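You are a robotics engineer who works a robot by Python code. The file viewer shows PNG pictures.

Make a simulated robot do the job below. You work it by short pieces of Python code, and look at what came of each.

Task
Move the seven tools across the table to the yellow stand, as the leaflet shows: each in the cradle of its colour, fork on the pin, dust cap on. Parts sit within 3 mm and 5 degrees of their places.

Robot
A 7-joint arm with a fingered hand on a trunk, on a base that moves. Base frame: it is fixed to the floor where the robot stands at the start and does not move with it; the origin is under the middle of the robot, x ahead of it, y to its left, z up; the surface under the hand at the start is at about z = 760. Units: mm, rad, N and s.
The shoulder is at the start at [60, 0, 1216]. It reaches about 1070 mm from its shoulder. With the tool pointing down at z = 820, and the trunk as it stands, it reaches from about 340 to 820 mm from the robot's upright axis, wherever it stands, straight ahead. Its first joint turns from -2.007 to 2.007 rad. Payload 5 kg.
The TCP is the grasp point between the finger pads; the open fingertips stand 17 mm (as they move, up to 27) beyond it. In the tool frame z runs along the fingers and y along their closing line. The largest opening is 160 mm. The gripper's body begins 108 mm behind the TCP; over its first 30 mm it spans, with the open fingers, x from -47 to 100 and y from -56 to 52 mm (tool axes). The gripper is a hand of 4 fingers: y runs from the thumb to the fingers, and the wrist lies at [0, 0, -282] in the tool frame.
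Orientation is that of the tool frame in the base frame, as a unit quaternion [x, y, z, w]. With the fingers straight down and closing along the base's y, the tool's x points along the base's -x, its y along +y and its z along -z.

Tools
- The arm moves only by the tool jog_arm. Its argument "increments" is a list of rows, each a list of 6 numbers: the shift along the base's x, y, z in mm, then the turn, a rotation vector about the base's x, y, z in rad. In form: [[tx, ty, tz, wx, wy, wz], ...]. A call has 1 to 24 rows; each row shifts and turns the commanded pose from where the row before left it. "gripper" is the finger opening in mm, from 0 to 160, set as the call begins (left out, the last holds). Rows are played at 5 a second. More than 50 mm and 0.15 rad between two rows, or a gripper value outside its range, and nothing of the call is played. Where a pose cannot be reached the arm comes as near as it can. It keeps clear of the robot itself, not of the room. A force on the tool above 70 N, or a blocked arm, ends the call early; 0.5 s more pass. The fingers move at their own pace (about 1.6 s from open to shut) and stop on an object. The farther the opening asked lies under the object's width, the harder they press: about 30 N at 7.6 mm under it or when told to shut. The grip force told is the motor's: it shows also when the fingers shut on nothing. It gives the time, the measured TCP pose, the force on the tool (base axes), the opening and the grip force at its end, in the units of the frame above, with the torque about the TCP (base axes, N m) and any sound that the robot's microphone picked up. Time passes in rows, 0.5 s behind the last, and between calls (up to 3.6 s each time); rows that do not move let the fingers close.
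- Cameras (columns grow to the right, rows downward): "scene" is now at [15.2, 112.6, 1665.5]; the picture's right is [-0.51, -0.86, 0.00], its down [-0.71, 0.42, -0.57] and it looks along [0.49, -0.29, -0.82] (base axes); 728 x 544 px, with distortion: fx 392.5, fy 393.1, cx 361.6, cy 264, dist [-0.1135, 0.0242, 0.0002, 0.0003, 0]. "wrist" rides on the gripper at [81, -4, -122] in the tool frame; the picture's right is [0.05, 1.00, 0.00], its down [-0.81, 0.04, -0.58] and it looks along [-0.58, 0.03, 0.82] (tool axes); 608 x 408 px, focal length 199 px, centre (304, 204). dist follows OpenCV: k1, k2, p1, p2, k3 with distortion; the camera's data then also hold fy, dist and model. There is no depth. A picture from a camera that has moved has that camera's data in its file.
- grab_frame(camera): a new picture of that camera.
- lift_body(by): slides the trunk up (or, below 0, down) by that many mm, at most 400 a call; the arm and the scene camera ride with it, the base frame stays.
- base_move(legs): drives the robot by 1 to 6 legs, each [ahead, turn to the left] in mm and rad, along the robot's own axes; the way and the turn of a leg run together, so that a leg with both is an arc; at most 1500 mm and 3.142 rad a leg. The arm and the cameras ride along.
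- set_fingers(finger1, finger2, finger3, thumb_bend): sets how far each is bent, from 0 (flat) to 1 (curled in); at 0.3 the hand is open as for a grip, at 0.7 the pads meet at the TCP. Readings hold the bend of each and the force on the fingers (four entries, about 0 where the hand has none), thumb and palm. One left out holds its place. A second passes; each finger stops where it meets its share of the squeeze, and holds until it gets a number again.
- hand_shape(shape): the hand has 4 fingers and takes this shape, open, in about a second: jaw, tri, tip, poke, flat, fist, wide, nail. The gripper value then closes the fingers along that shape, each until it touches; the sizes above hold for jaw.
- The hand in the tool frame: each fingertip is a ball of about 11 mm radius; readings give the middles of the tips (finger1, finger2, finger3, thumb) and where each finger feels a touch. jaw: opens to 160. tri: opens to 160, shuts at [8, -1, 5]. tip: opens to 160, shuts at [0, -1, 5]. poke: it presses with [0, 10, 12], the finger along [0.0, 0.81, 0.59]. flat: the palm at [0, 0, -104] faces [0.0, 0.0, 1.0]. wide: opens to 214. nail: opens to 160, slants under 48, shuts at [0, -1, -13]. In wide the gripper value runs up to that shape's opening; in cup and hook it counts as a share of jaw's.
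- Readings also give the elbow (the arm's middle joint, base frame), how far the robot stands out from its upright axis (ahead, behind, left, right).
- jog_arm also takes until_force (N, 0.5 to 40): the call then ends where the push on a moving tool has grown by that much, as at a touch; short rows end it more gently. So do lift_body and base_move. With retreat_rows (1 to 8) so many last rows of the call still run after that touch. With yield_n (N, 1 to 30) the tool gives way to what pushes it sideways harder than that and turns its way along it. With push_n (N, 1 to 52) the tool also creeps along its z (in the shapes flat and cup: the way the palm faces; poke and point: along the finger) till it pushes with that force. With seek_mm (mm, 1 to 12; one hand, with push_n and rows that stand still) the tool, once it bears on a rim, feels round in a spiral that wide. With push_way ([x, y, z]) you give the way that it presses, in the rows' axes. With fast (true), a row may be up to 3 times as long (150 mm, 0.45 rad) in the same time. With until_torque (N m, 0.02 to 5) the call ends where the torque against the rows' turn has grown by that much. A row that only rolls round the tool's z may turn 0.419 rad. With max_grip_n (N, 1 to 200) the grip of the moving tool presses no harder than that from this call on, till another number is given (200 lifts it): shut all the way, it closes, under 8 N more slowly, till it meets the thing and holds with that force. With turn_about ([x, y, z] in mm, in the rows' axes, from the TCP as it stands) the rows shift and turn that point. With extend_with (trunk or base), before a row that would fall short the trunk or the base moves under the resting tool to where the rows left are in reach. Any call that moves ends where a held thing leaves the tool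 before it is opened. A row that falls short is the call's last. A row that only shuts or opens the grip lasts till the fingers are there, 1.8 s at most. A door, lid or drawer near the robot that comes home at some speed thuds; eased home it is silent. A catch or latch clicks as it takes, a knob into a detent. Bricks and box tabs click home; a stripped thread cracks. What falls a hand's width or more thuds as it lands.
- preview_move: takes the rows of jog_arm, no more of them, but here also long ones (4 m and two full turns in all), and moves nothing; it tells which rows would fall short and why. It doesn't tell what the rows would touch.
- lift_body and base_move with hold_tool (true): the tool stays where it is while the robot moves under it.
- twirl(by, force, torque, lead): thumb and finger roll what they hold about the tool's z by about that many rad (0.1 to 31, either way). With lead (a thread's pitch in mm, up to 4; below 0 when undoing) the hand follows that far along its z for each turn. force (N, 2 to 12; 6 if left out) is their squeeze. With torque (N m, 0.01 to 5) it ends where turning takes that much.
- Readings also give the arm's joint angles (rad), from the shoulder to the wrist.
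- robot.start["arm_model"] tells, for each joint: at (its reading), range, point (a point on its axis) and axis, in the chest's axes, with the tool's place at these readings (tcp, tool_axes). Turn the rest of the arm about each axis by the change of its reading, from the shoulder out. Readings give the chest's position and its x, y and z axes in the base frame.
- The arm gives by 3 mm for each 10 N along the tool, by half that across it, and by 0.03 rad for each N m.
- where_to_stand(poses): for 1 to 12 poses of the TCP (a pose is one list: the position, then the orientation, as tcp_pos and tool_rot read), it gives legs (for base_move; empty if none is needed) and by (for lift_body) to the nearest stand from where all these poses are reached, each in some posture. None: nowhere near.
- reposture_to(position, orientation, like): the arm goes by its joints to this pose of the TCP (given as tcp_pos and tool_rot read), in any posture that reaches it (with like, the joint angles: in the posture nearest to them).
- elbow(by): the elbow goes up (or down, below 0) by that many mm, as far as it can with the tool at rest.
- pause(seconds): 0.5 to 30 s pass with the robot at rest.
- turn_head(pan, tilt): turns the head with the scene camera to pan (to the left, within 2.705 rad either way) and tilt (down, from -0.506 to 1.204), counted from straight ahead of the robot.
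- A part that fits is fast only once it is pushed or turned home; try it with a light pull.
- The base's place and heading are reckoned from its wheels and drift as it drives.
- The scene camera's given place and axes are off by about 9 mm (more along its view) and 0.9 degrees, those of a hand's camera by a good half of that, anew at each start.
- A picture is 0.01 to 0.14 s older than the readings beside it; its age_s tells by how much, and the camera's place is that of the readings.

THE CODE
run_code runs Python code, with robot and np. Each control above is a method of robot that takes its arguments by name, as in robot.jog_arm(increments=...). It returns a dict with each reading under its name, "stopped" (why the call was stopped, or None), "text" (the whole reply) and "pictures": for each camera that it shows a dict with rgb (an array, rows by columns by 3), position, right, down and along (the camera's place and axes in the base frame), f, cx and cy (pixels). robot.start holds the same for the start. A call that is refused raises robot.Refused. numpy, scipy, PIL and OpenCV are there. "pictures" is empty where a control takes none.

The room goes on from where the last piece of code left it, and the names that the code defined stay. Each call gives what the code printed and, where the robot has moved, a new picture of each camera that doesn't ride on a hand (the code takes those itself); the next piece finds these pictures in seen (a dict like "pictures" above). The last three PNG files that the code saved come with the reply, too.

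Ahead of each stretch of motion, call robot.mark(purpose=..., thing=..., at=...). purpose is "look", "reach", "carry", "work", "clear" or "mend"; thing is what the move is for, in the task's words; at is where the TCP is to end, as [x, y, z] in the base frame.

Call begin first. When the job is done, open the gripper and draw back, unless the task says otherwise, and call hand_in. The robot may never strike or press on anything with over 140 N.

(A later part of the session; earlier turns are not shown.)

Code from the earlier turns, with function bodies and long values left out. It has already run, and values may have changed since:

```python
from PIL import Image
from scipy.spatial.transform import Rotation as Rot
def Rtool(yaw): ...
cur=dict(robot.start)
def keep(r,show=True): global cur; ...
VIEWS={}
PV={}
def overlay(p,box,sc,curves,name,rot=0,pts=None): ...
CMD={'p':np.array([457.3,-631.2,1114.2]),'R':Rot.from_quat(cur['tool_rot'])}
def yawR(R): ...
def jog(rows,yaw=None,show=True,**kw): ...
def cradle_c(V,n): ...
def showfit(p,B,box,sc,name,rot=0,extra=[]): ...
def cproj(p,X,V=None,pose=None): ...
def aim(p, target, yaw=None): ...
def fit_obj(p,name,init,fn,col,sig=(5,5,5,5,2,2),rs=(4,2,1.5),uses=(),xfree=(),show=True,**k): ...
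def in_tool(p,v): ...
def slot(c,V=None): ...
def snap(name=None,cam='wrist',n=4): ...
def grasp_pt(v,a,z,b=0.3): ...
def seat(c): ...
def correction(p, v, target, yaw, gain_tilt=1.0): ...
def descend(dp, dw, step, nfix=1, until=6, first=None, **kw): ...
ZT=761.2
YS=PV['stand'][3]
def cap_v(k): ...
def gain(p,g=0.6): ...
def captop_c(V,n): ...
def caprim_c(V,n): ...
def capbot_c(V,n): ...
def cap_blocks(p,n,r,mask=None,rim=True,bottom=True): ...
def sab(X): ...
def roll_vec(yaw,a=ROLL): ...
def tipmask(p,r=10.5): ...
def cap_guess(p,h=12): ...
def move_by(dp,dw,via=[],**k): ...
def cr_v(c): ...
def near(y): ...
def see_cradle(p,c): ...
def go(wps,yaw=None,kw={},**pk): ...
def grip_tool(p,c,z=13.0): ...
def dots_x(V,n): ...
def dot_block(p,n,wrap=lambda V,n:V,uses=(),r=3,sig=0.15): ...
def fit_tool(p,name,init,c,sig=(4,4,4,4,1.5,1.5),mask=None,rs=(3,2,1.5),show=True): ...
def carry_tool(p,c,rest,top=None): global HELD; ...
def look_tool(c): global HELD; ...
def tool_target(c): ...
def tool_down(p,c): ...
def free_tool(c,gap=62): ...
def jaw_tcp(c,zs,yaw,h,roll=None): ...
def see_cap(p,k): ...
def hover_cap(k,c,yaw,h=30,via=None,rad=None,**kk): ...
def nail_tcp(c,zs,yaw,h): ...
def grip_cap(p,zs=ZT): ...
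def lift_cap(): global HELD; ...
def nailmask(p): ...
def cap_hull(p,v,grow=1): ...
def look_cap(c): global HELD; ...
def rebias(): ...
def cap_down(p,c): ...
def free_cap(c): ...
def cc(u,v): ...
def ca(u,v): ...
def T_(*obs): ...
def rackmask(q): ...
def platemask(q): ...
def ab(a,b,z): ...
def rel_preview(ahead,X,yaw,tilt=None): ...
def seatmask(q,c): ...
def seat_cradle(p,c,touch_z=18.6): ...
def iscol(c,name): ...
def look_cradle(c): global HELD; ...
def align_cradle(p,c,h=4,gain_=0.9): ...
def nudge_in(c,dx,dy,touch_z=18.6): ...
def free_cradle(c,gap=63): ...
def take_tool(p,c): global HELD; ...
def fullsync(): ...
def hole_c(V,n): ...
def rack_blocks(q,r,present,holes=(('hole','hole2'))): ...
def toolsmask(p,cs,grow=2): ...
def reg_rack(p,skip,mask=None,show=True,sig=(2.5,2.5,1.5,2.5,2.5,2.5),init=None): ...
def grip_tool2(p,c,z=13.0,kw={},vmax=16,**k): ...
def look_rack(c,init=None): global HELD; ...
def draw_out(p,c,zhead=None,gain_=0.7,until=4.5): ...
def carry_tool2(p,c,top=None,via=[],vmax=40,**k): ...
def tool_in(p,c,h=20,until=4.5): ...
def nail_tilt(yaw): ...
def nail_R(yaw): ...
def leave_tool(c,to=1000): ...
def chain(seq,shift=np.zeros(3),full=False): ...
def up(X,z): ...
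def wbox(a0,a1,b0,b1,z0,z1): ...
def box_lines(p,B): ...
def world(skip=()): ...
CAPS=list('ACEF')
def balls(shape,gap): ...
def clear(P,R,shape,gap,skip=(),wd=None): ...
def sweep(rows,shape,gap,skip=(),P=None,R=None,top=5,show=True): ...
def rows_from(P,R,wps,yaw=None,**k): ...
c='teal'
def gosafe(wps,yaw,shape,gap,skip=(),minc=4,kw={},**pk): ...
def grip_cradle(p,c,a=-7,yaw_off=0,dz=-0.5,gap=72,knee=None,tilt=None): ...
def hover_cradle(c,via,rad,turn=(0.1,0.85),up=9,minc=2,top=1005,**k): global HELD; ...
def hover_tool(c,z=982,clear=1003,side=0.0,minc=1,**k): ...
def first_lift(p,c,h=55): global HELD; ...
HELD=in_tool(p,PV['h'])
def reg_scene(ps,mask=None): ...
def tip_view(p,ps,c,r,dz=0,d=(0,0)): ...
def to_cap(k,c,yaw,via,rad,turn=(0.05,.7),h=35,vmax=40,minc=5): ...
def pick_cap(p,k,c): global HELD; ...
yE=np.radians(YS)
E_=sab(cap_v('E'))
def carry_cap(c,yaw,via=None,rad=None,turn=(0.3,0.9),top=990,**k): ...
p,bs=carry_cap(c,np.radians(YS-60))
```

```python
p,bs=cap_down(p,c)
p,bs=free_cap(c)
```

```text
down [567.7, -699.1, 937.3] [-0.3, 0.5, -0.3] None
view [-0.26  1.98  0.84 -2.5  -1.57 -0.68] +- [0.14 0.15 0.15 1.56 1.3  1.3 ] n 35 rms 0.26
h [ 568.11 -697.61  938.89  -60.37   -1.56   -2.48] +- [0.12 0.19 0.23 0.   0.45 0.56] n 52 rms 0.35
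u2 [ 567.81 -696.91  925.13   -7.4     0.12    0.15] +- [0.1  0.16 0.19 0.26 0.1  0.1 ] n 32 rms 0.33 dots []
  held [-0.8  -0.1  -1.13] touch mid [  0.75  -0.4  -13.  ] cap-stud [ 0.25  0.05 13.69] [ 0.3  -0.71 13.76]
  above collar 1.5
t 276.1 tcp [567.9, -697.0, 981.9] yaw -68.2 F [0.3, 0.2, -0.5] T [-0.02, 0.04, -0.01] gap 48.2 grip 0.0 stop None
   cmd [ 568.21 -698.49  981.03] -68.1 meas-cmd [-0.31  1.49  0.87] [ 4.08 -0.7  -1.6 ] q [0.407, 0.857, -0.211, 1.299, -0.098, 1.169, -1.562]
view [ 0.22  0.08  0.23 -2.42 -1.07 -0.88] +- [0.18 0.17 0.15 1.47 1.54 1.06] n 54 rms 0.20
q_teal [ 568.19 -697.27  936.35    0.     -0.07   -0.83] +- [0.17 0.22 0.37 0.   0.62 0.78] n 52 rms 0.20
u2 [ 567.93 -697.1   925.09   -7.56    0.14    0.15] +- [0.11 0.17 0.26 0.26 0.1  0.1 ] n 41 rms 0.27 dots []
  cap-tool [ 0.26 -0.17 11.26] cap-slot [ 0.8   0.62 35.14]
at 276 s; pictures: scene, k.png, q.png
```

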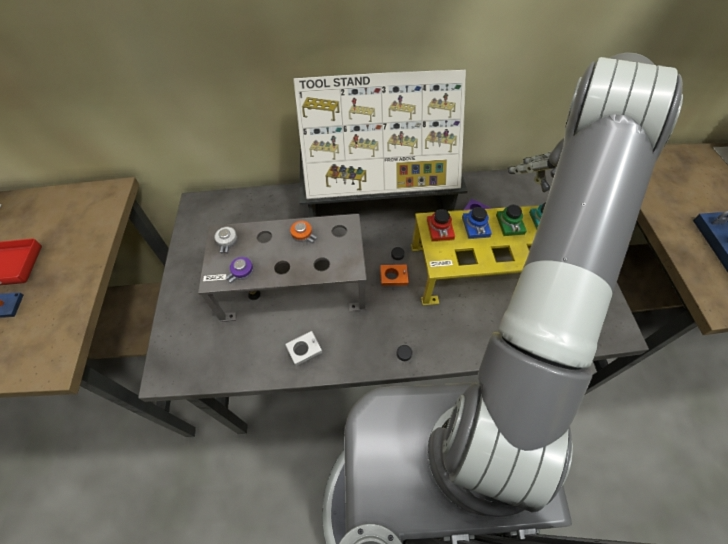

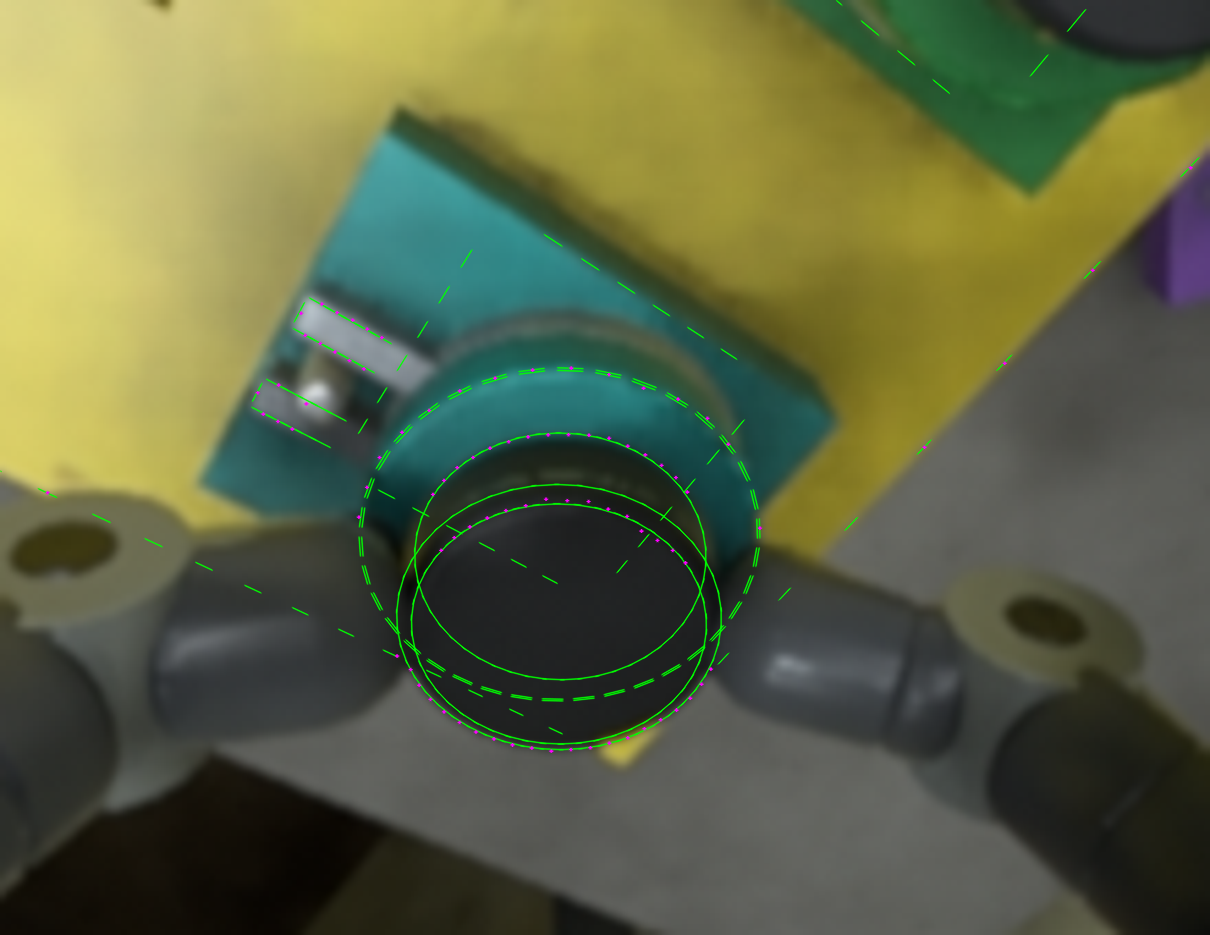

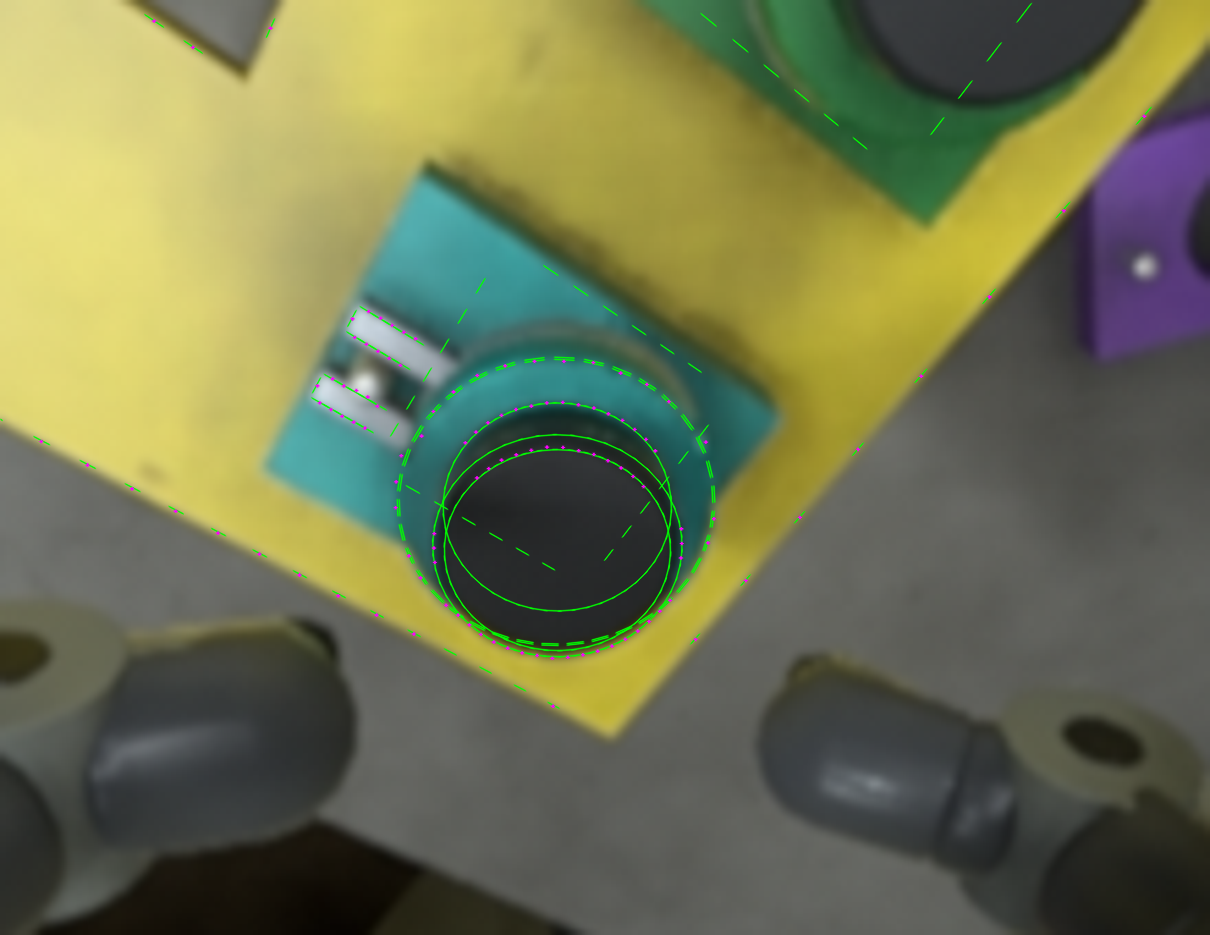

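```python
S_=[k for k,v in VIEWS.items() if v['cam']=='scene' and 'quat' in v]
print([(k,np.round(VIEWS[k]['tcp']).astype(int).tolist(),int(np.degrees(yawR(Rot.from_quat(VIEWS[k]['quat']))))) for k in S_])
def cam_box(h=12,w=21,d=18):
    c0=np.array([81,-4,-122.]); al=np.array([-.58,.03,.82]); dn=np.array([-.81,.04,-.58]); rt=np.array([.05,1,0])
    return np.array([[[c0+dn*h*i+rt*w*j-al*d*k for k in(0,1)] for j in(-1,1)] for i in(-1,1)])
def draw_cam(q,B):
    t,R=q['tcp'],Rot.from_quat(q['quat']).as_matrix(); X=B@R.T+t; out=[]
    for i in(0,1):
        for j in(0,1):
            for e in(X[i,j,:],X[i,:,j],X[:,i,j]): out.append((cproj(q,e),(0,255,0)))
    return out
ims=[]
for k in ['S80_']+[k for k in S_ if k not in('S80_',)][-9:]:
    q=VIEWS[k]; t,R=q['tcp'],Rot.from_quat(q['quat']).as_matrix(); u,w=cproj(q,t+R@[81,-4,-122]).astype(int)
    ims.append(overlay(gain(q,.9),(u-22,w-22,u+22,w+22),7,draw_cam(q,cam_box()),None))
im=Image.new('RGB',(308*5,616))
for i,a in enumerate(ims): im.paste(a,(308*(i%5),308*(i//5)))
im.save('t.png')
```

```text
[('S1', [458, -632, 1114], -11), ('S0', [489, -292, 1115], 0), ('S2', [471, -170, 1069], -12), ('S3', [434, 88, 850], -18), ('S13_', [570, -11, 986], 33), ('S17_', [610, -424, 1095], -8), ('S19_', [606, -423, 961], -7), ('S23_', [397, -342, 825], -8), ('S27_', [397, -347, 841], -8), ('S30_', [558, -404, 1000], -8), ('S32_', [537, -387, 952], -8), ('S34_', [536, -387, 925], -8), ('S50_', [594, -519, 1068], -8), ('S52_', [594, -517, 959], -8), ('S54_', [593, -517, 939], -8), ('S64_', [592, -513, 981], -68), ('S76_', [552, -107, 1041], -55), ('S80_', [549, -108, 987], -63), ('S83_', [575, -611, 1060], -6), ('S85_', [581, -610, 953], -6), ('S87_', [579, -608, 936], -5), ('S95_', [580, -603, 981], -68), ('S102_', [562, -697, 920],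 -7), ('S109_', [567, -704, 1086], -8), ('S110_', [567, -704, 1086], -8), ('S112_', [568, -704, 959], -8), ('S114_', [568, -703, 939], -8)]
at 276 s; pictures: t.png
```

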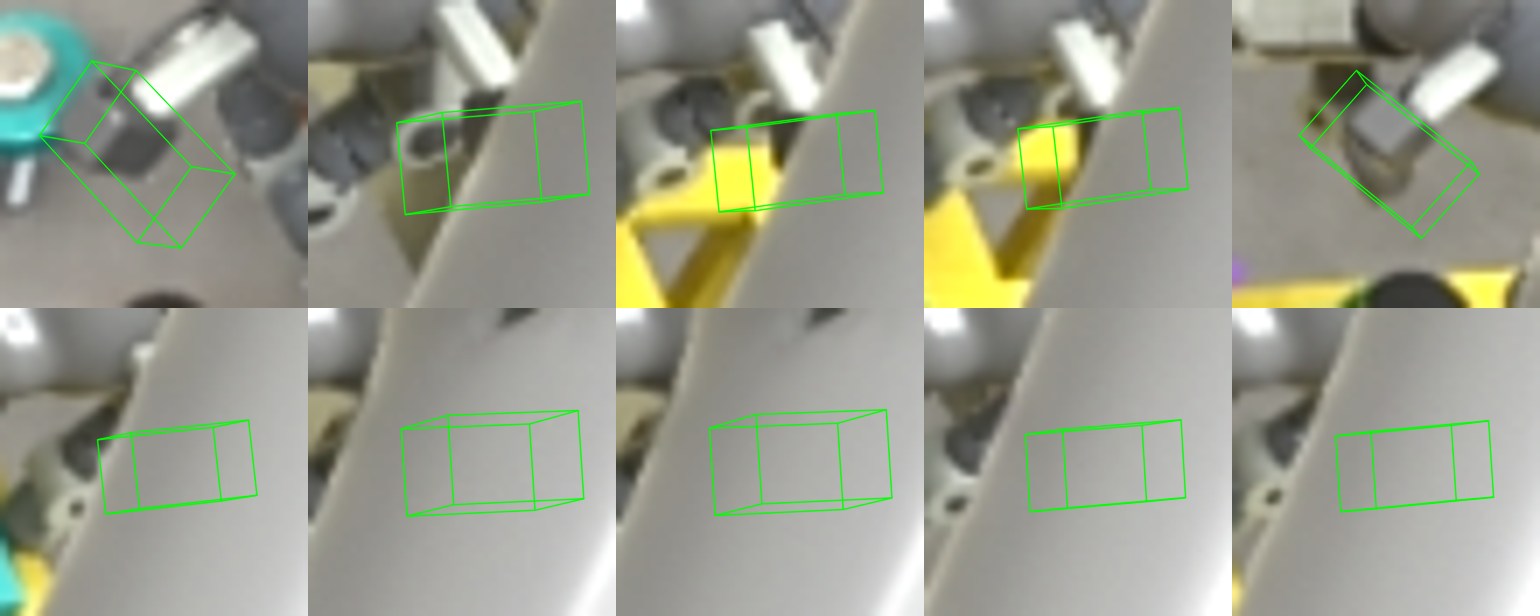

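```python
B=cam_box(9,9,18)+np.array([.58,-.03,-.82])*4; print(B.reshape(-1,3).min(0),B.reshape(-1,3).max(0))
ims=[]
for k in ['S80_','S76_','S95_','S64_','S13_','S23_','S27_','S30_','S2','S3']:
    q=VIEWS[k]; t,R=q['tcp'],Rot.from_quat(q['quat']).as_matrix(); u,w=cproj(q,t+R@[81,-4,-122]).astype(int)
    ims.append(overlay(gain(q,.9),(u-22,w-22,u+22,w+22),7,draw_cam(q,B),None))
im=Image.new('RGB',(308*5,616))
for i,a in enumerate(ims): im.paste(a,(308*(i%5),308*(i//5)))
im.save('t.png')
```

```text
[  75.58  -14.02 -145.26] [ 101.5     5.24 -120.06]
at 276 s; pictures: t.png
```

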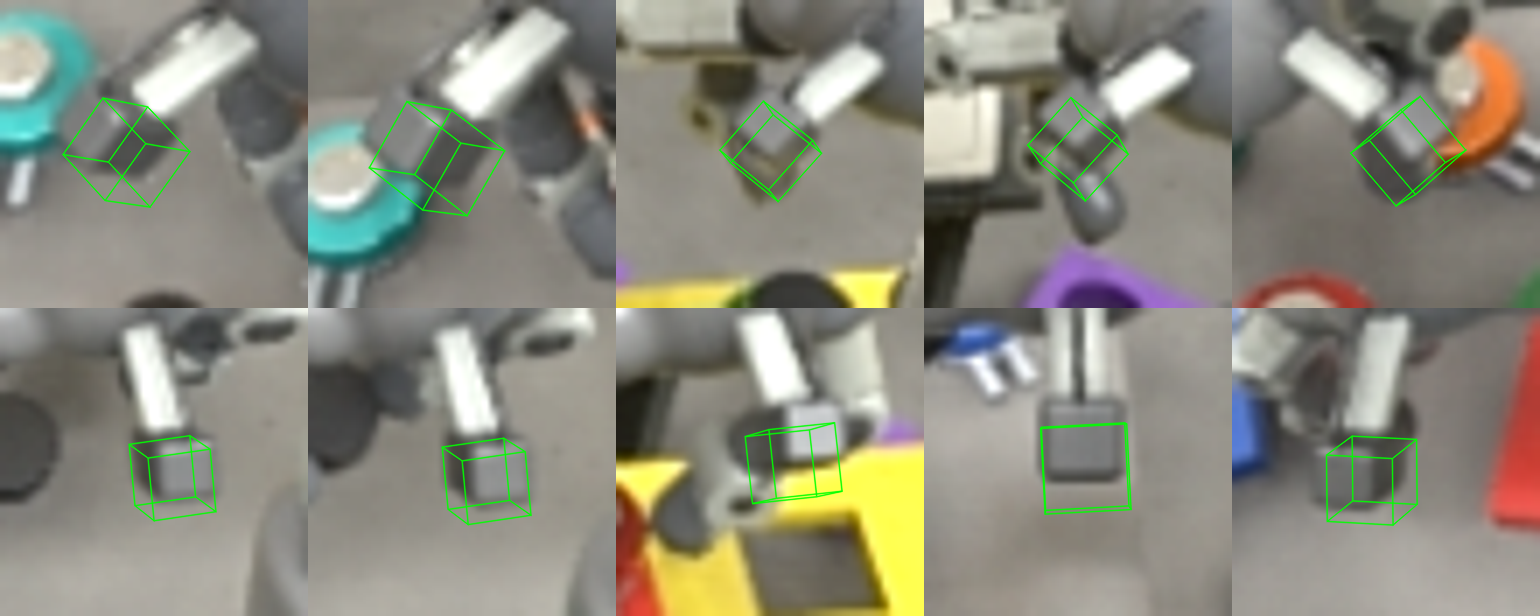

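```python
print(PV['cal_wrist'])
_b0=balls
def balls(shape,gap):
    nm,B=_b0(shape,gap); k=[i for i,n in enumerate(nm) if n!='cam']
    return [nm[i] for i in k]+['cam']*3,np.vstack([B[k],[[86,-4,-131,16],[68,-4,-136,13],[52,-4,-138,13]]])
def lean_vec(yaw,deg): return np.array([np.sin(yaw),-np.cos(yaw),0])*np.radians(deg)
def tight(P,R,shape,gap,skip=(),n=5): return ['%s/%s %.1f'%(k,h,d) for d,k,h in sorted([(d,k,h) for k,(d,h) in clear(P,R.as_matrix(),shape,gap,skip=skip).items()])[:n]]
c='orange'; v=cr_v(c); yO=np.radians(v[3])
for a_ in (-7,-4):
    for ln in (0,-3,-4,-5,-6):
        g=grasp_pt(v,a_,786.2); print(a_,ln,tight(g,Rot.from_rotvec(lean_vec(yO,ln))*Rtool(yO),'jaw',68,('c_orange',)))
g=grasp_pt(v,-5,786.2); gs=sab(g); tl=lean_vec(yO,-4)
print(chain([(ab(gs[0],gs[1]+2,1010),v[3],tl),(g+[0,0,36],v[3],tl),(g,v[3],tl),(g+[0,0,220],v[3],tl),(up(slot(c),1005),YS,lean_vec(np.radians(YS),-4)),(up(slot(c),918),YS,lean_vec(np.radians(YS),-4))]))
```

```text
[  0.22  -1.38   6.35   2.9    5.44 -12.14]
-7 0 ['stand/cam -0.3', 'k_red/cam 1.0', 'capA/th 5.5', 'pin_red/cam 20.0', 'u_red/cam 25.5']
-7 -3 ['k_red/cam 4.0', 'stand/cam 4.0', 'capA/th 5.5', 'rack/body 25.3', 'pin_red/cam 25.7']
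-7 -4 ['stand/cam 5.4', 'capA/th 5.5', 'k_red/cam 5.6', 'rack/body 23.1', 'pin_red/cam 27.7']
-7 -5 ['capA/th 5.6', 'stand/cam 6.7', 'k_red/cam 7.4', 'rack/body 20.6', 'pin_red/cam 29.7']
-7 -6 ['capA/th 5.6', 'stand/cam 8.0', 'k_red/cam 9.4', 'rack/body 18.1', 'sl-1/f1 31.2']
-4 0 ['stand/cam -0.3', 'k_red/cam 1.8', 'capA/th 6.8', 'pin_red/cam 22.4', 'u_red/cam 26.8']
-4 -3 ['stand/cam 4.0', 'k_red/cam 5.7', 'capA/th 6.9', 'rack/body 22.3', 'pin_red/cam 28.2']
-4 -4 ['stand/cam 5.4', 'capA/th 6.9', 'k_red/cam 7.5', 'rack/body 20.1', 'pin_red/cam 30.2']
-4 -5 ['stand/cam 6.7', 'capA/th 6.9', 'k_red/cam 9.4', 'rack/body 17.7', 'rr-1/f3 30.7']
-4 -6 ['capA/th 6.9', 'stand/cam 8.0', 'k_red/cam 11.5', 'rack/body 15.1', 'rr-1/f3 29.7']
every row is in reach
at 276 s; pictures: scene
```

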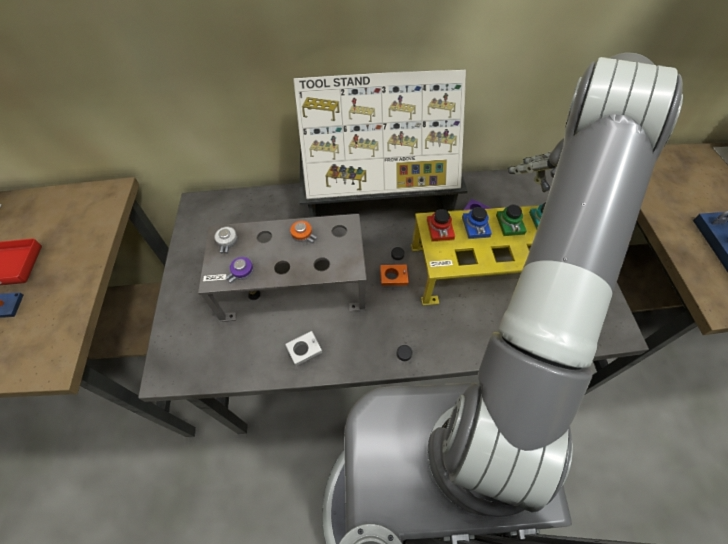

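```python
tl=lean_vec(yO,-5)
robot.mark(purpose='reach',thing='orange cradle',at=list(g))
keep(robot.hand_shape(shape='jaw'),False)
r=gosafe([ab(gs[0]+25,gs[1]-330,1008),ab(gs[0],gs[1]+4,1008),ab(gs[0],gs[1]+2,822)],yO,'jaw',70,rad=[30,42],turn=(0.02,.68),tilt=tl,kw=dict(gripper=70))
p=snap(); bs=see_cradle(p,c); showfit(p,bs,(0,0,608,408),2,'w.png')
```

```text
clearance ['c_orange/f2 16.1 z822', 'rack/f3 21.8 z822', 'q_green/f1 23.3 z988', 'q_teal/th 27.8 z984']
t 282.2 tcp [569.0, -290.8, 821.6] yaw 78.1 F [0.4, -0.6, -0.1] T [-0.03, 0.0, 0.02] gap 69.6 grip 0.1 stop None
   cmd [ 568.11 -288.85  822.  ] 78.1 meas-cmd [ 0.89 -1.95 -0.4 ] [-0.98 -0.49 -0.86] q [-0.005, 0.853, 0.204, 1.883, -0.675, 0.565, -2.653]
h [ 568.35 -284.12  785.5    78.     -0.      0.  ] +- [0.05 0.09 0.19 0.15 0.05 0.05] n 64 rms 0.10
  vs map [-0.8   1.89 -0.71 -0.11]
at 282 s; pictures: scene, w.png
```

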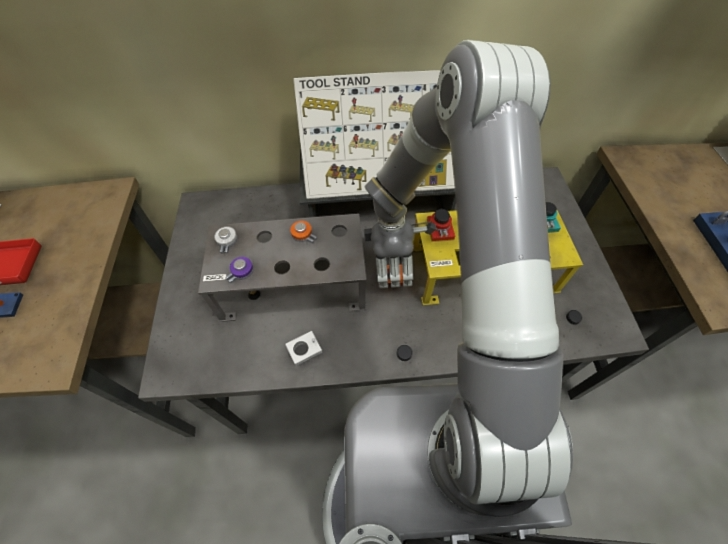

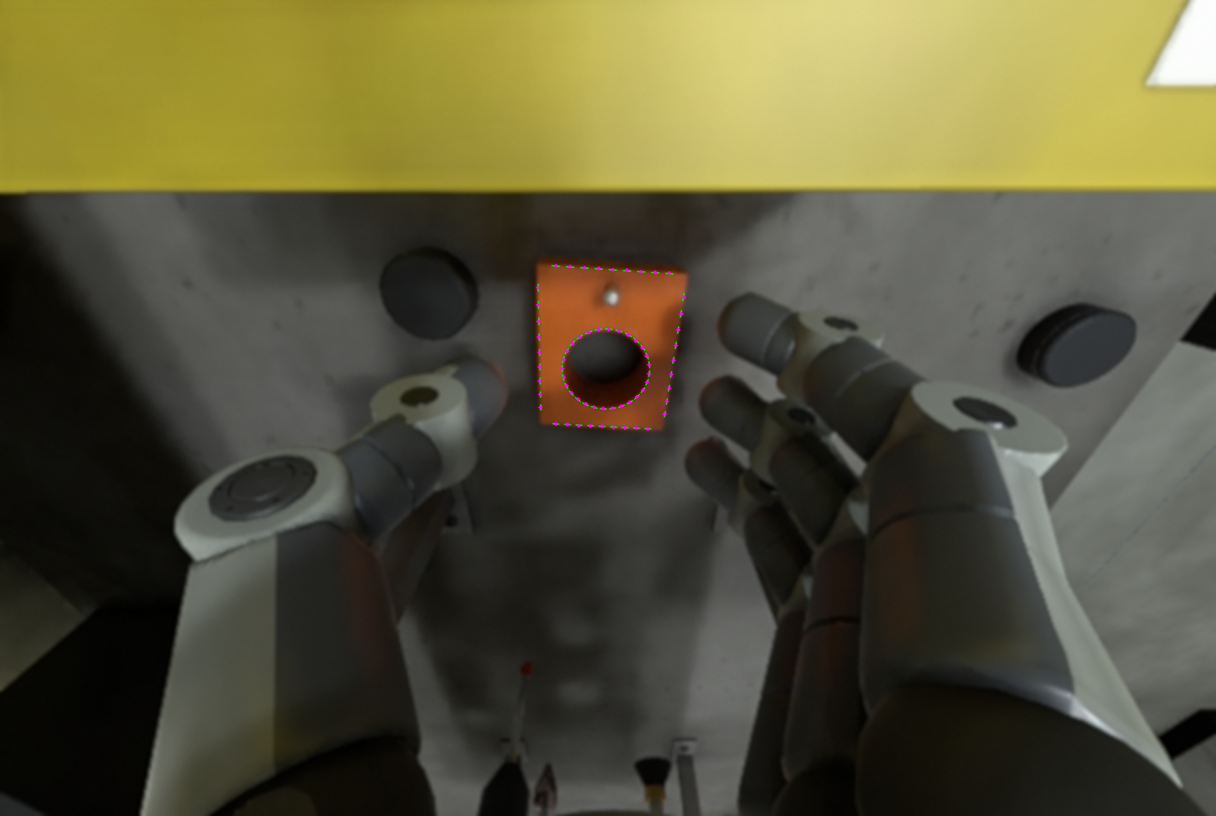

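```python
v=PV['h'].copy(); g=grasp_pt(v,-5,v[2]); T=aim(p,g); dp=T-CMD['p']; print(dp)
r=descend(dp,np.array([0,0,np.radians(v[3])-CMD['yaw']]),6,2,until=4,first=5,gripper=68)
assert not r['stopped']
r=jog([[0]*6],gripper=48); print('  touch',r.get('touch'),r['finger forces'],r['mean force'])
p=snap(); b=fit_obj(p,'h',v,cradle_c,c); HELD=in_tool(p,PV['h']); print('  held',HELD[0]); showfit(p,[b],(120,60,500,300),3.5,'s.png')
```

```text
[ -1.21  -0.1  -35.79]
t 284.1 tcp [568.1, -290.2, 786.7] yaw 78.1 F [1.1, -0.3, 0.4] T [0.02, 0.02, 0.0] gap 68.7 grip 0.1 stop None
   cmd [ 566.9  -288.95  786.21] 78.0 meas-cmd [ 1.2  -1.25  0.49] [-0.98 -0.49  1.04] q [-0.028, 0.932, 0.176, 1.855, -0.691, 0.506, -2.604]
t 285.6 tcp [568.1, -290.1, 786.7] yaw 78.1 F [-0.4, 0.3, 0.0] T [0.01, 0.02, -0.01] gap 53.6 grip 22.4 stop None
   cmd [ 566.9  -288.95  786.21] 78.0 meas-cmd [ 1.2  -1.15  0.49] [-0.98 -0.49  1.04] q [-0.028, 0.932, 0.176, 1.855, -0.691, 0.506, -2.604]
  touch [[29.8, 29.1, 6.2], [-0.8, 29.5, 5.8], [-30.4, 30.3, 5.7], [-0.2, -27.3, 3.9]] [7.7, 7.7, 7.6, 0.0, 23.3, 0.0] [-0.29, -0.07, -0.07]
h [ 569.39 -285.95  785.74   78.06   -0.33   -0.61] +- [0.05 0.1  0.19 0.15 0.25 0.38] n 60 rms 0.19
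  held [-4.85  0.81 -0.7 ]
at 286 s; pictures: scene, s.png
```

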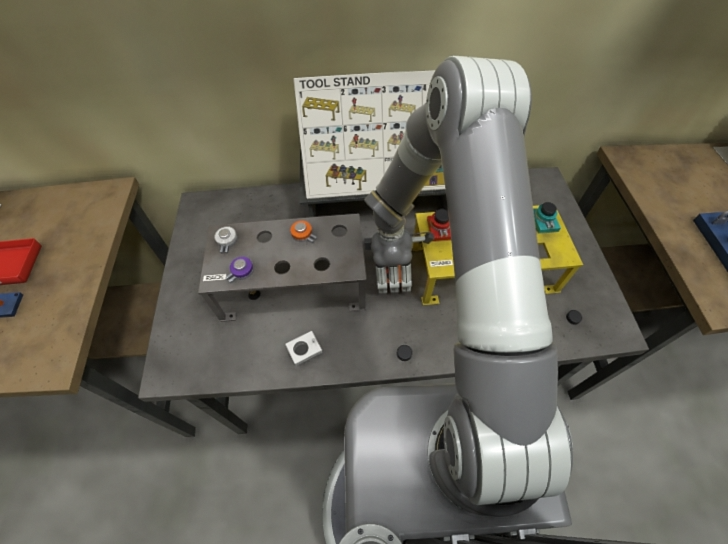

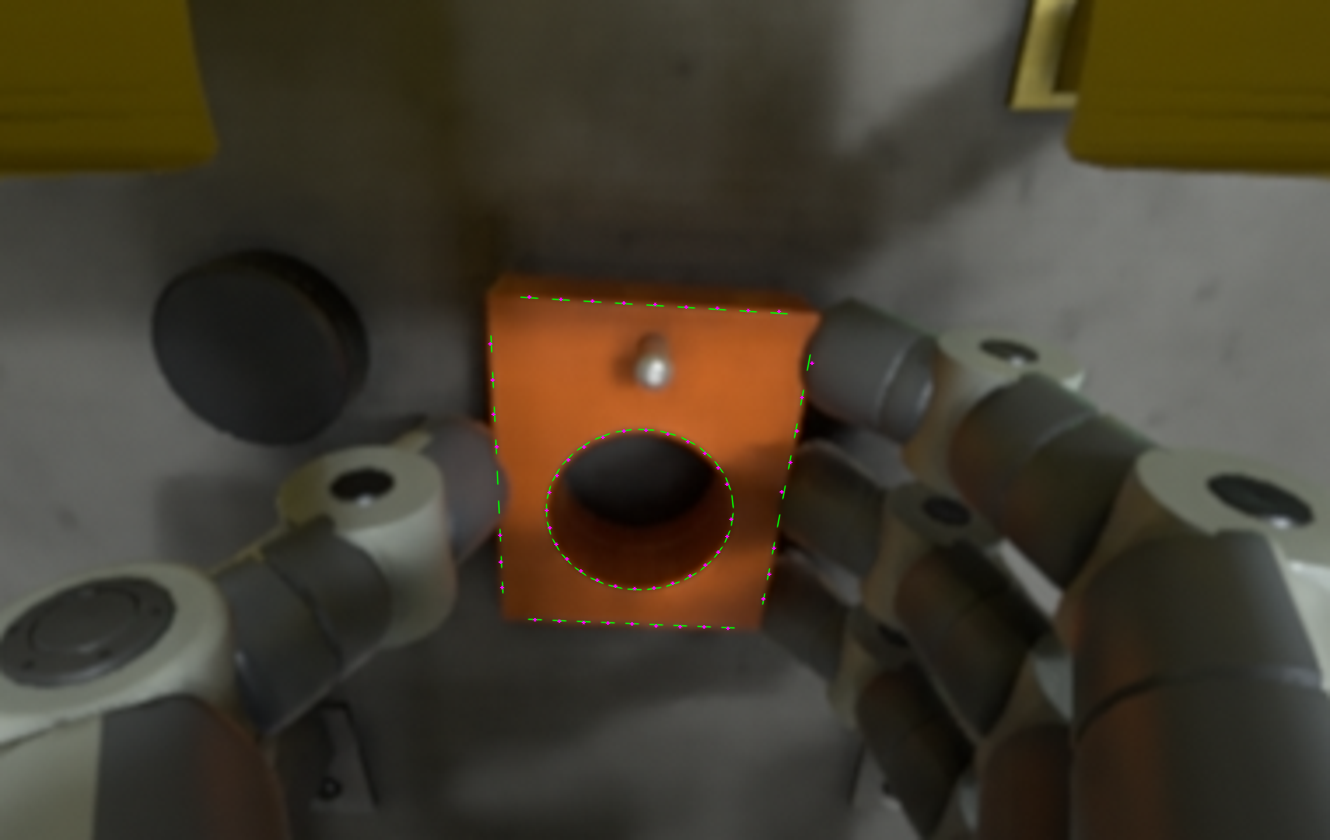

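```python
def hover_cradle2(p,c,via,rad,turn,up=8,top=1000,minc=2,gt=0.0,**k):
    v=PV['h']; dp,dw=correction(p,v,slot(c)+[0,0,25+up],YS,gt); T=CMD['p']+dp
    R1=Rot.from_rotvec(dw)*CMD['R']; y=k.pop('yaw',None) or near(yawR(R1))
    robot.mark(purpose='carry',thing=c+' cradle',at=list(T-[0,0,up+6]))
    r=gosafe(list(via)+[(T[0],T[1],top),T],y,'jaw',57,skip=('c_'+c,),minc=minc,rad=list(rad)+[36],turn=turn,tilt=(R1*Rtool(y).inv()).as_rotvec(),**k); print('  touch',r.get('touch'))
    p,bs=look_cradle(c); showfit(p,bs,(120,60,500,300),3.5,'s.png'); return p,bs
PV['h'][4:]=0   # it stood level on the table
p,bs=hover_cradle2(p,c,[ab(gs[0],gs[1]+5,1000)],[45],(.36,.9),top=995,vmax=39)
```

```text
clearance ['k_red/cam 13.4 z793', 'stand/cam 13.6 z793', 'capA/th 15.7 z793', 'rack/body 17.0 z793']
t 290.7 tcp [500.7, -451.3, 934.0] yaw -8.2 F [0.1, -0.7, -0.7] T [-0.01, 0.0, 0.01] gap 52.7 grip 19.4 stop None
   cmd [ 498.52 -449.72  934.68] -8.2 meas-cmd [ 2.18 -1.58 -0.68] [-5.96  3.46  1.15] q [0.218, 0.59, 0.01, 1.953, -0.26, 0.796, -1.998]
  touch [[30.9, 28.7, 5.7], [-0.3, 28.2, 5.8], [-29.7, 29.2, 6.4], [-1.4, -28.2, 4.5]]
view [ 0.17  0.35  0.65  0.02 -0.32 -0.52] +- [0.08 0.12 0.17 0.94 1.32 0.51] n 60 rms 0.12
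h [ 504.58 -450.79  933.67   -8.05   -0.96   -0.34] +- [0.1  0.05 0.19 0.16 0.39 0.26] n 61 rms 0.20
  held [-5.    0.27  0.15] plug-slot [-1.05  0.39 10.45] yaw 0.09778407019633129
at 291 s; pictures: scene, s.png
```

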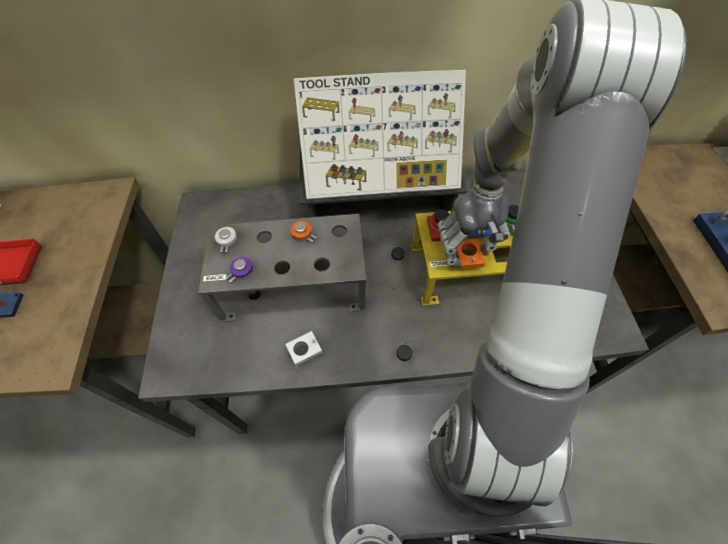

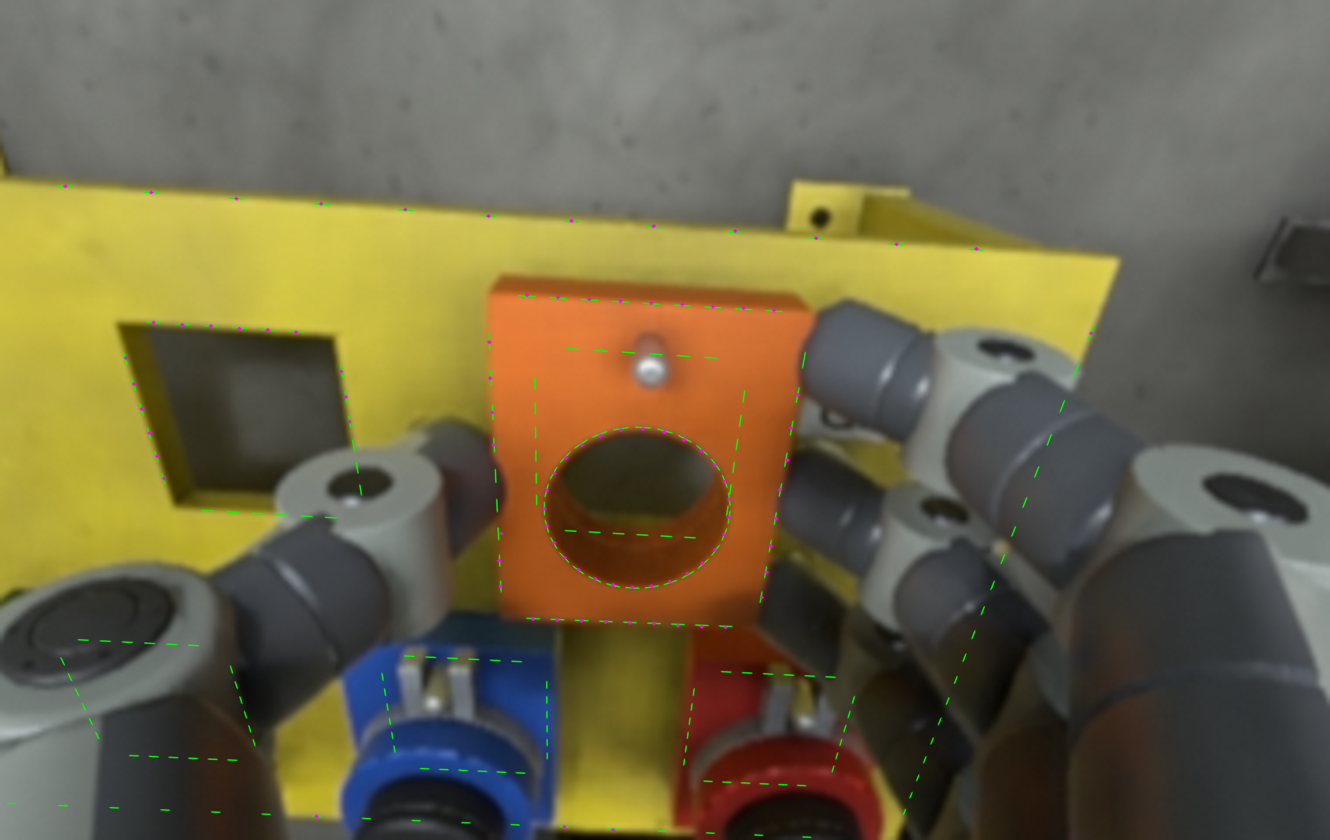

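```python
p,bs=seat_cradle(p,c,touch_z=20.3); print(cur['touch'],cur['finger forces'])
```

```text
t: 292.3
tcp_pos: [498.7, -451.2, 925.7]
tool_rot: [0.071, 0.996, 0.002, -0.045]
force: [0.0, -0.3, 1.2]
ft_torque: [0.05, 0.02, -0.03]
finger_gap: 52.7
grip_force: 18.9
shape: jaw
bend: [0.57, 0.57, 0.57, 0.57]
finger forces: [6.8, 6.4, 6.1, 0.1, 19.3, 0.0]
fingertips: [[30.2, 36.9, 5.8], [0.3, 37.8, 6.1], [-30.0, 36.5, 5.9], [0.5, -37.7, 4.0]]
touch: [[29.3, 29.5, 5.8], [0.0, 28.9, 5.7], [-30.2, 28.7, 6.0], [-0.1, -29.0, 3.7]]
joint angles: [0.222, 0.607, 0.012, 1.951, -0.257, 0.778, -1.995]
elbow: [293.2, -359.3, 1514.0]
joints allow a turn about the tool's z of: [6.283, -1.571]
trunk travel left (down, up): [-827.0, 163.0]
robot x, y, heading: [6.0, -242.6, -0.2]
stands out: [613.0, 302.0, 345.0, 345.0]
chest position: [4.7, -243.4, 1218.3]
chest axes: [[0.9807, -0.1954, -0.0001], [0.1954, 0.9807, 0.0], [0.0001, 0.0, 1.0]]
head pan, tilt: [-0.028, 1.0]
stopped in row 5: the force on the tool changed by as much as was asked; the commanded pose now lies on the row's line, as far along as the tool got
  down [498.7, -451.2, 925.7] [0.0, -0.3, 1.2] [0.05, 0.02, -0.03] stopped in row 5: the force on the tool changed by as much as was asked; the commanded pose now lies on the row's line, as far along as the tool got
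view [-1.33  1.12  0.17 -1.34 -0.29 -0.85] +- [0.07 0.11 0.16 0.87 1.18 0.5 ] n 60 rms 0.10
h [ 504.62 -451.13  926.17   -8.02   -0.76    0.22] +- [0.1  0.05 0.19 0.15 0.38 0.25] n 61 rms 0.15
  held [-4.91  0.21 -0.14] plug-slot [-1.22  0.13  2.96] yaw 0.12452128722617672
  height 24.953267611381875
Traceback (most recent call last):
  File "code127", line 1, in <module>
    p,bs=seat_cradle(p,c,touch_z=20.3); print(cur['touch'],cur['finger forces'])
         ~~~~~~~~~~~^^^^^^^^^^^^^^^^^^
  File "code69", line 10, in seat_cradle
    if h>22.5: raise RuntimeError('cradle not in its hole: %.1f'%h)
               ^^^^^^^^^^^^^^^^^^^^^^^^^^^^^^^^^^^^^^^^^^^^^^^^^^^^
RuntimeError: cradle not in its hole: 25.0
at 292 s; pictures: scene, s.png
```

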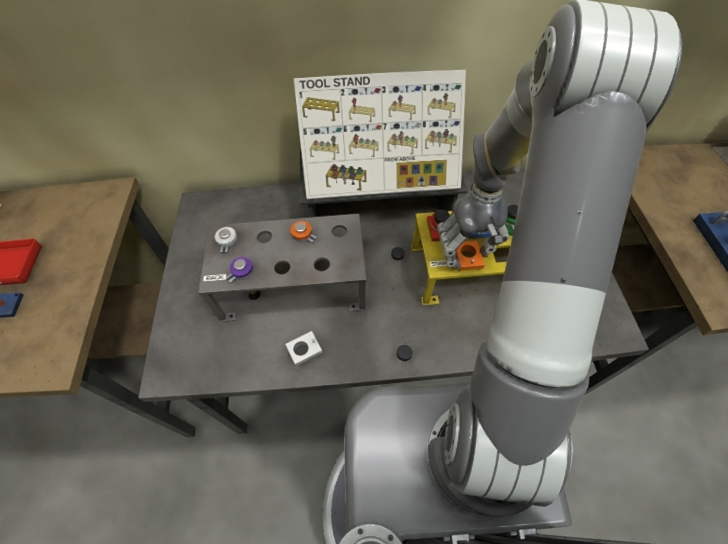

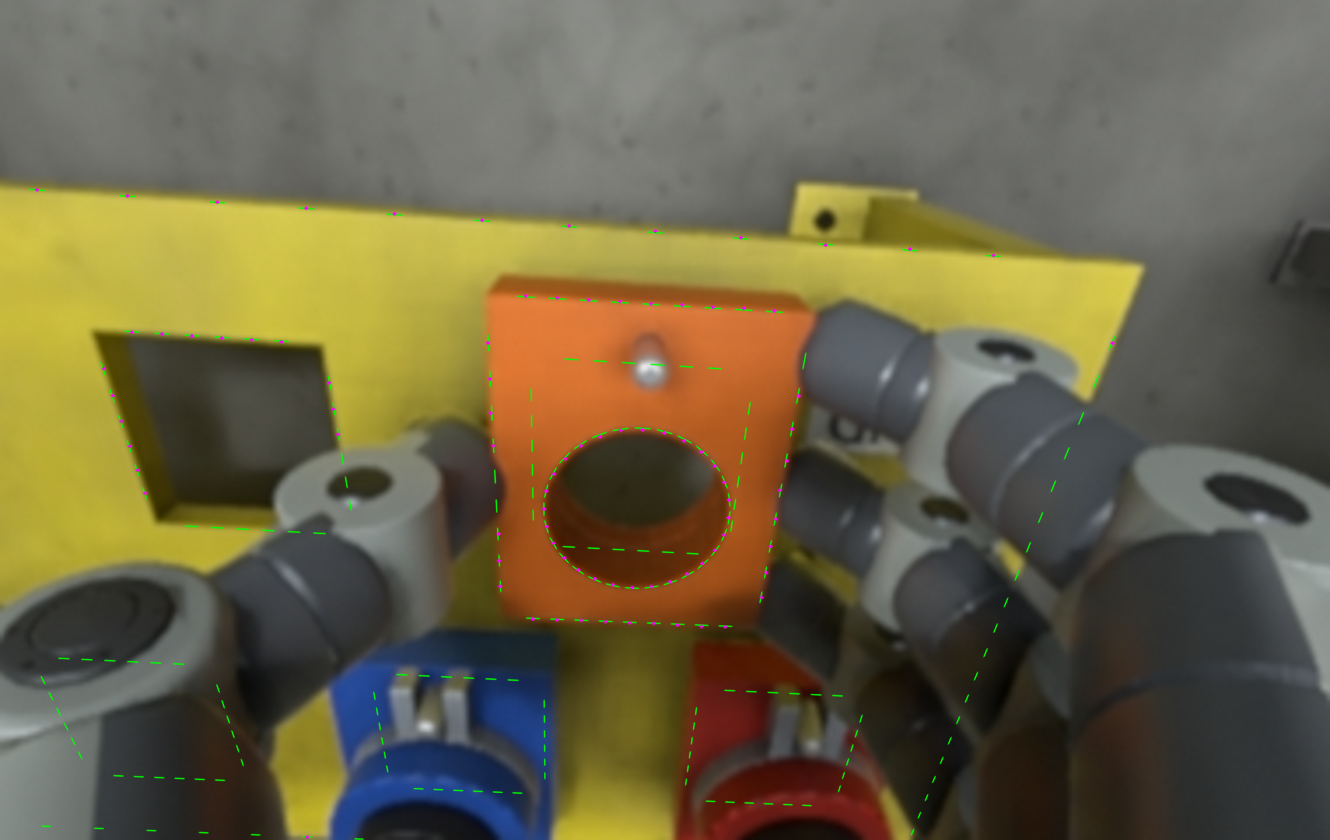

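```python
rebias(); p,bs=nudge_in(c,1.3,-0.15,touch_z=20.3); print(cur['touch'],cur['finger forces'])
```

```text
t: 294.0
tcp_pos: [501.1, -450.7, 921.7]
tool_rot: [0.071, 0.997, 0.002, -0.044]
force: [-0.8, -0.1, 2.2]
ft_torque: [0.08, -0.07, -0.02]
finger_gap: 53.0
grip_force: 19.6
shape: jaw
bend: [0.57, 0.57, 0.57, 0.57]
finger forces: [6.4, 6.5, 8.3, 0.0, 19.0, 0.1]
fingertips: [[30.2, 36.9, 5.8], [0.3, 37.8, 6.1], [-30.0, 36.5, 5.9], [0.5, -37.7, 4.0]]
touch: [[30.1, 29.2, 6.5], [-0.5, 28.6, 5.6], [-32.2, 31.3, 8.6], [-0.1, -28.8, 4.7]]
joint angles: [0.223, 0.618, 0.016, 1.95, -0.253, 0.766, -1.99]
elbow: [299.5, -358.0, 1510.3]
joints allow a turn about the tool's z of: [6.283, -1.571]
trunk travel left (down, up): [-827.0, 163.0]
robot x, y, heading: [6.0, -242.6, -0.2]
stands out: [613.0, 302.0, 345.0, 345.0]
chest position: [4.6, -243.4, 1218.3]
chest axes: [[0.9807, -0.1954, 0.0], [0.1954, 0.9807, 0.0], [0.0, 0.0, 1.0]]
head pan, tilt: [-0.028, 1.0]
stopped in row 6: the force on the tool changed by as much as was asked; the commanded pose now lies on the row's line, as far along as the tool got
  down [501.1, -450.7, 921.7] [-0.8, -0.1, 2.2] [0.08, -0.07, -0.02] stopped in row 6: the force on the tool changed by as much as was asked; the commanded pose now lies on the row's line, as far along as the tool got
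view [ 0.29 -0.28  0.13  0.29 -1.49  0.73] +- [0.07 0.11 0.15 0.83 1.35 0.48] n 58 rms 0.08
h [ 505.6  -450.98  921.49   -8.05   -0.67   -0.5 ] +- [0.1  0.05 0.19 0.15 0.4  0.26] n 61 rms 0.16
  held [-4.87  0.23 -0.18] plug-slot [ 0.03  0.32 -1.72] yaw 0.09401551837393463
  height 20.275355362257415
[[30.1, 29.2, 6.5], [-0.5, 28.6, 5.6], [-32.2, 31.3, 8.6], [-0.1, -28.8, 4.7]] [6.4, 6.5, 8.3, 0.0, 19.0, 0.1]
at 294 s; pictures: scene, s.png
```

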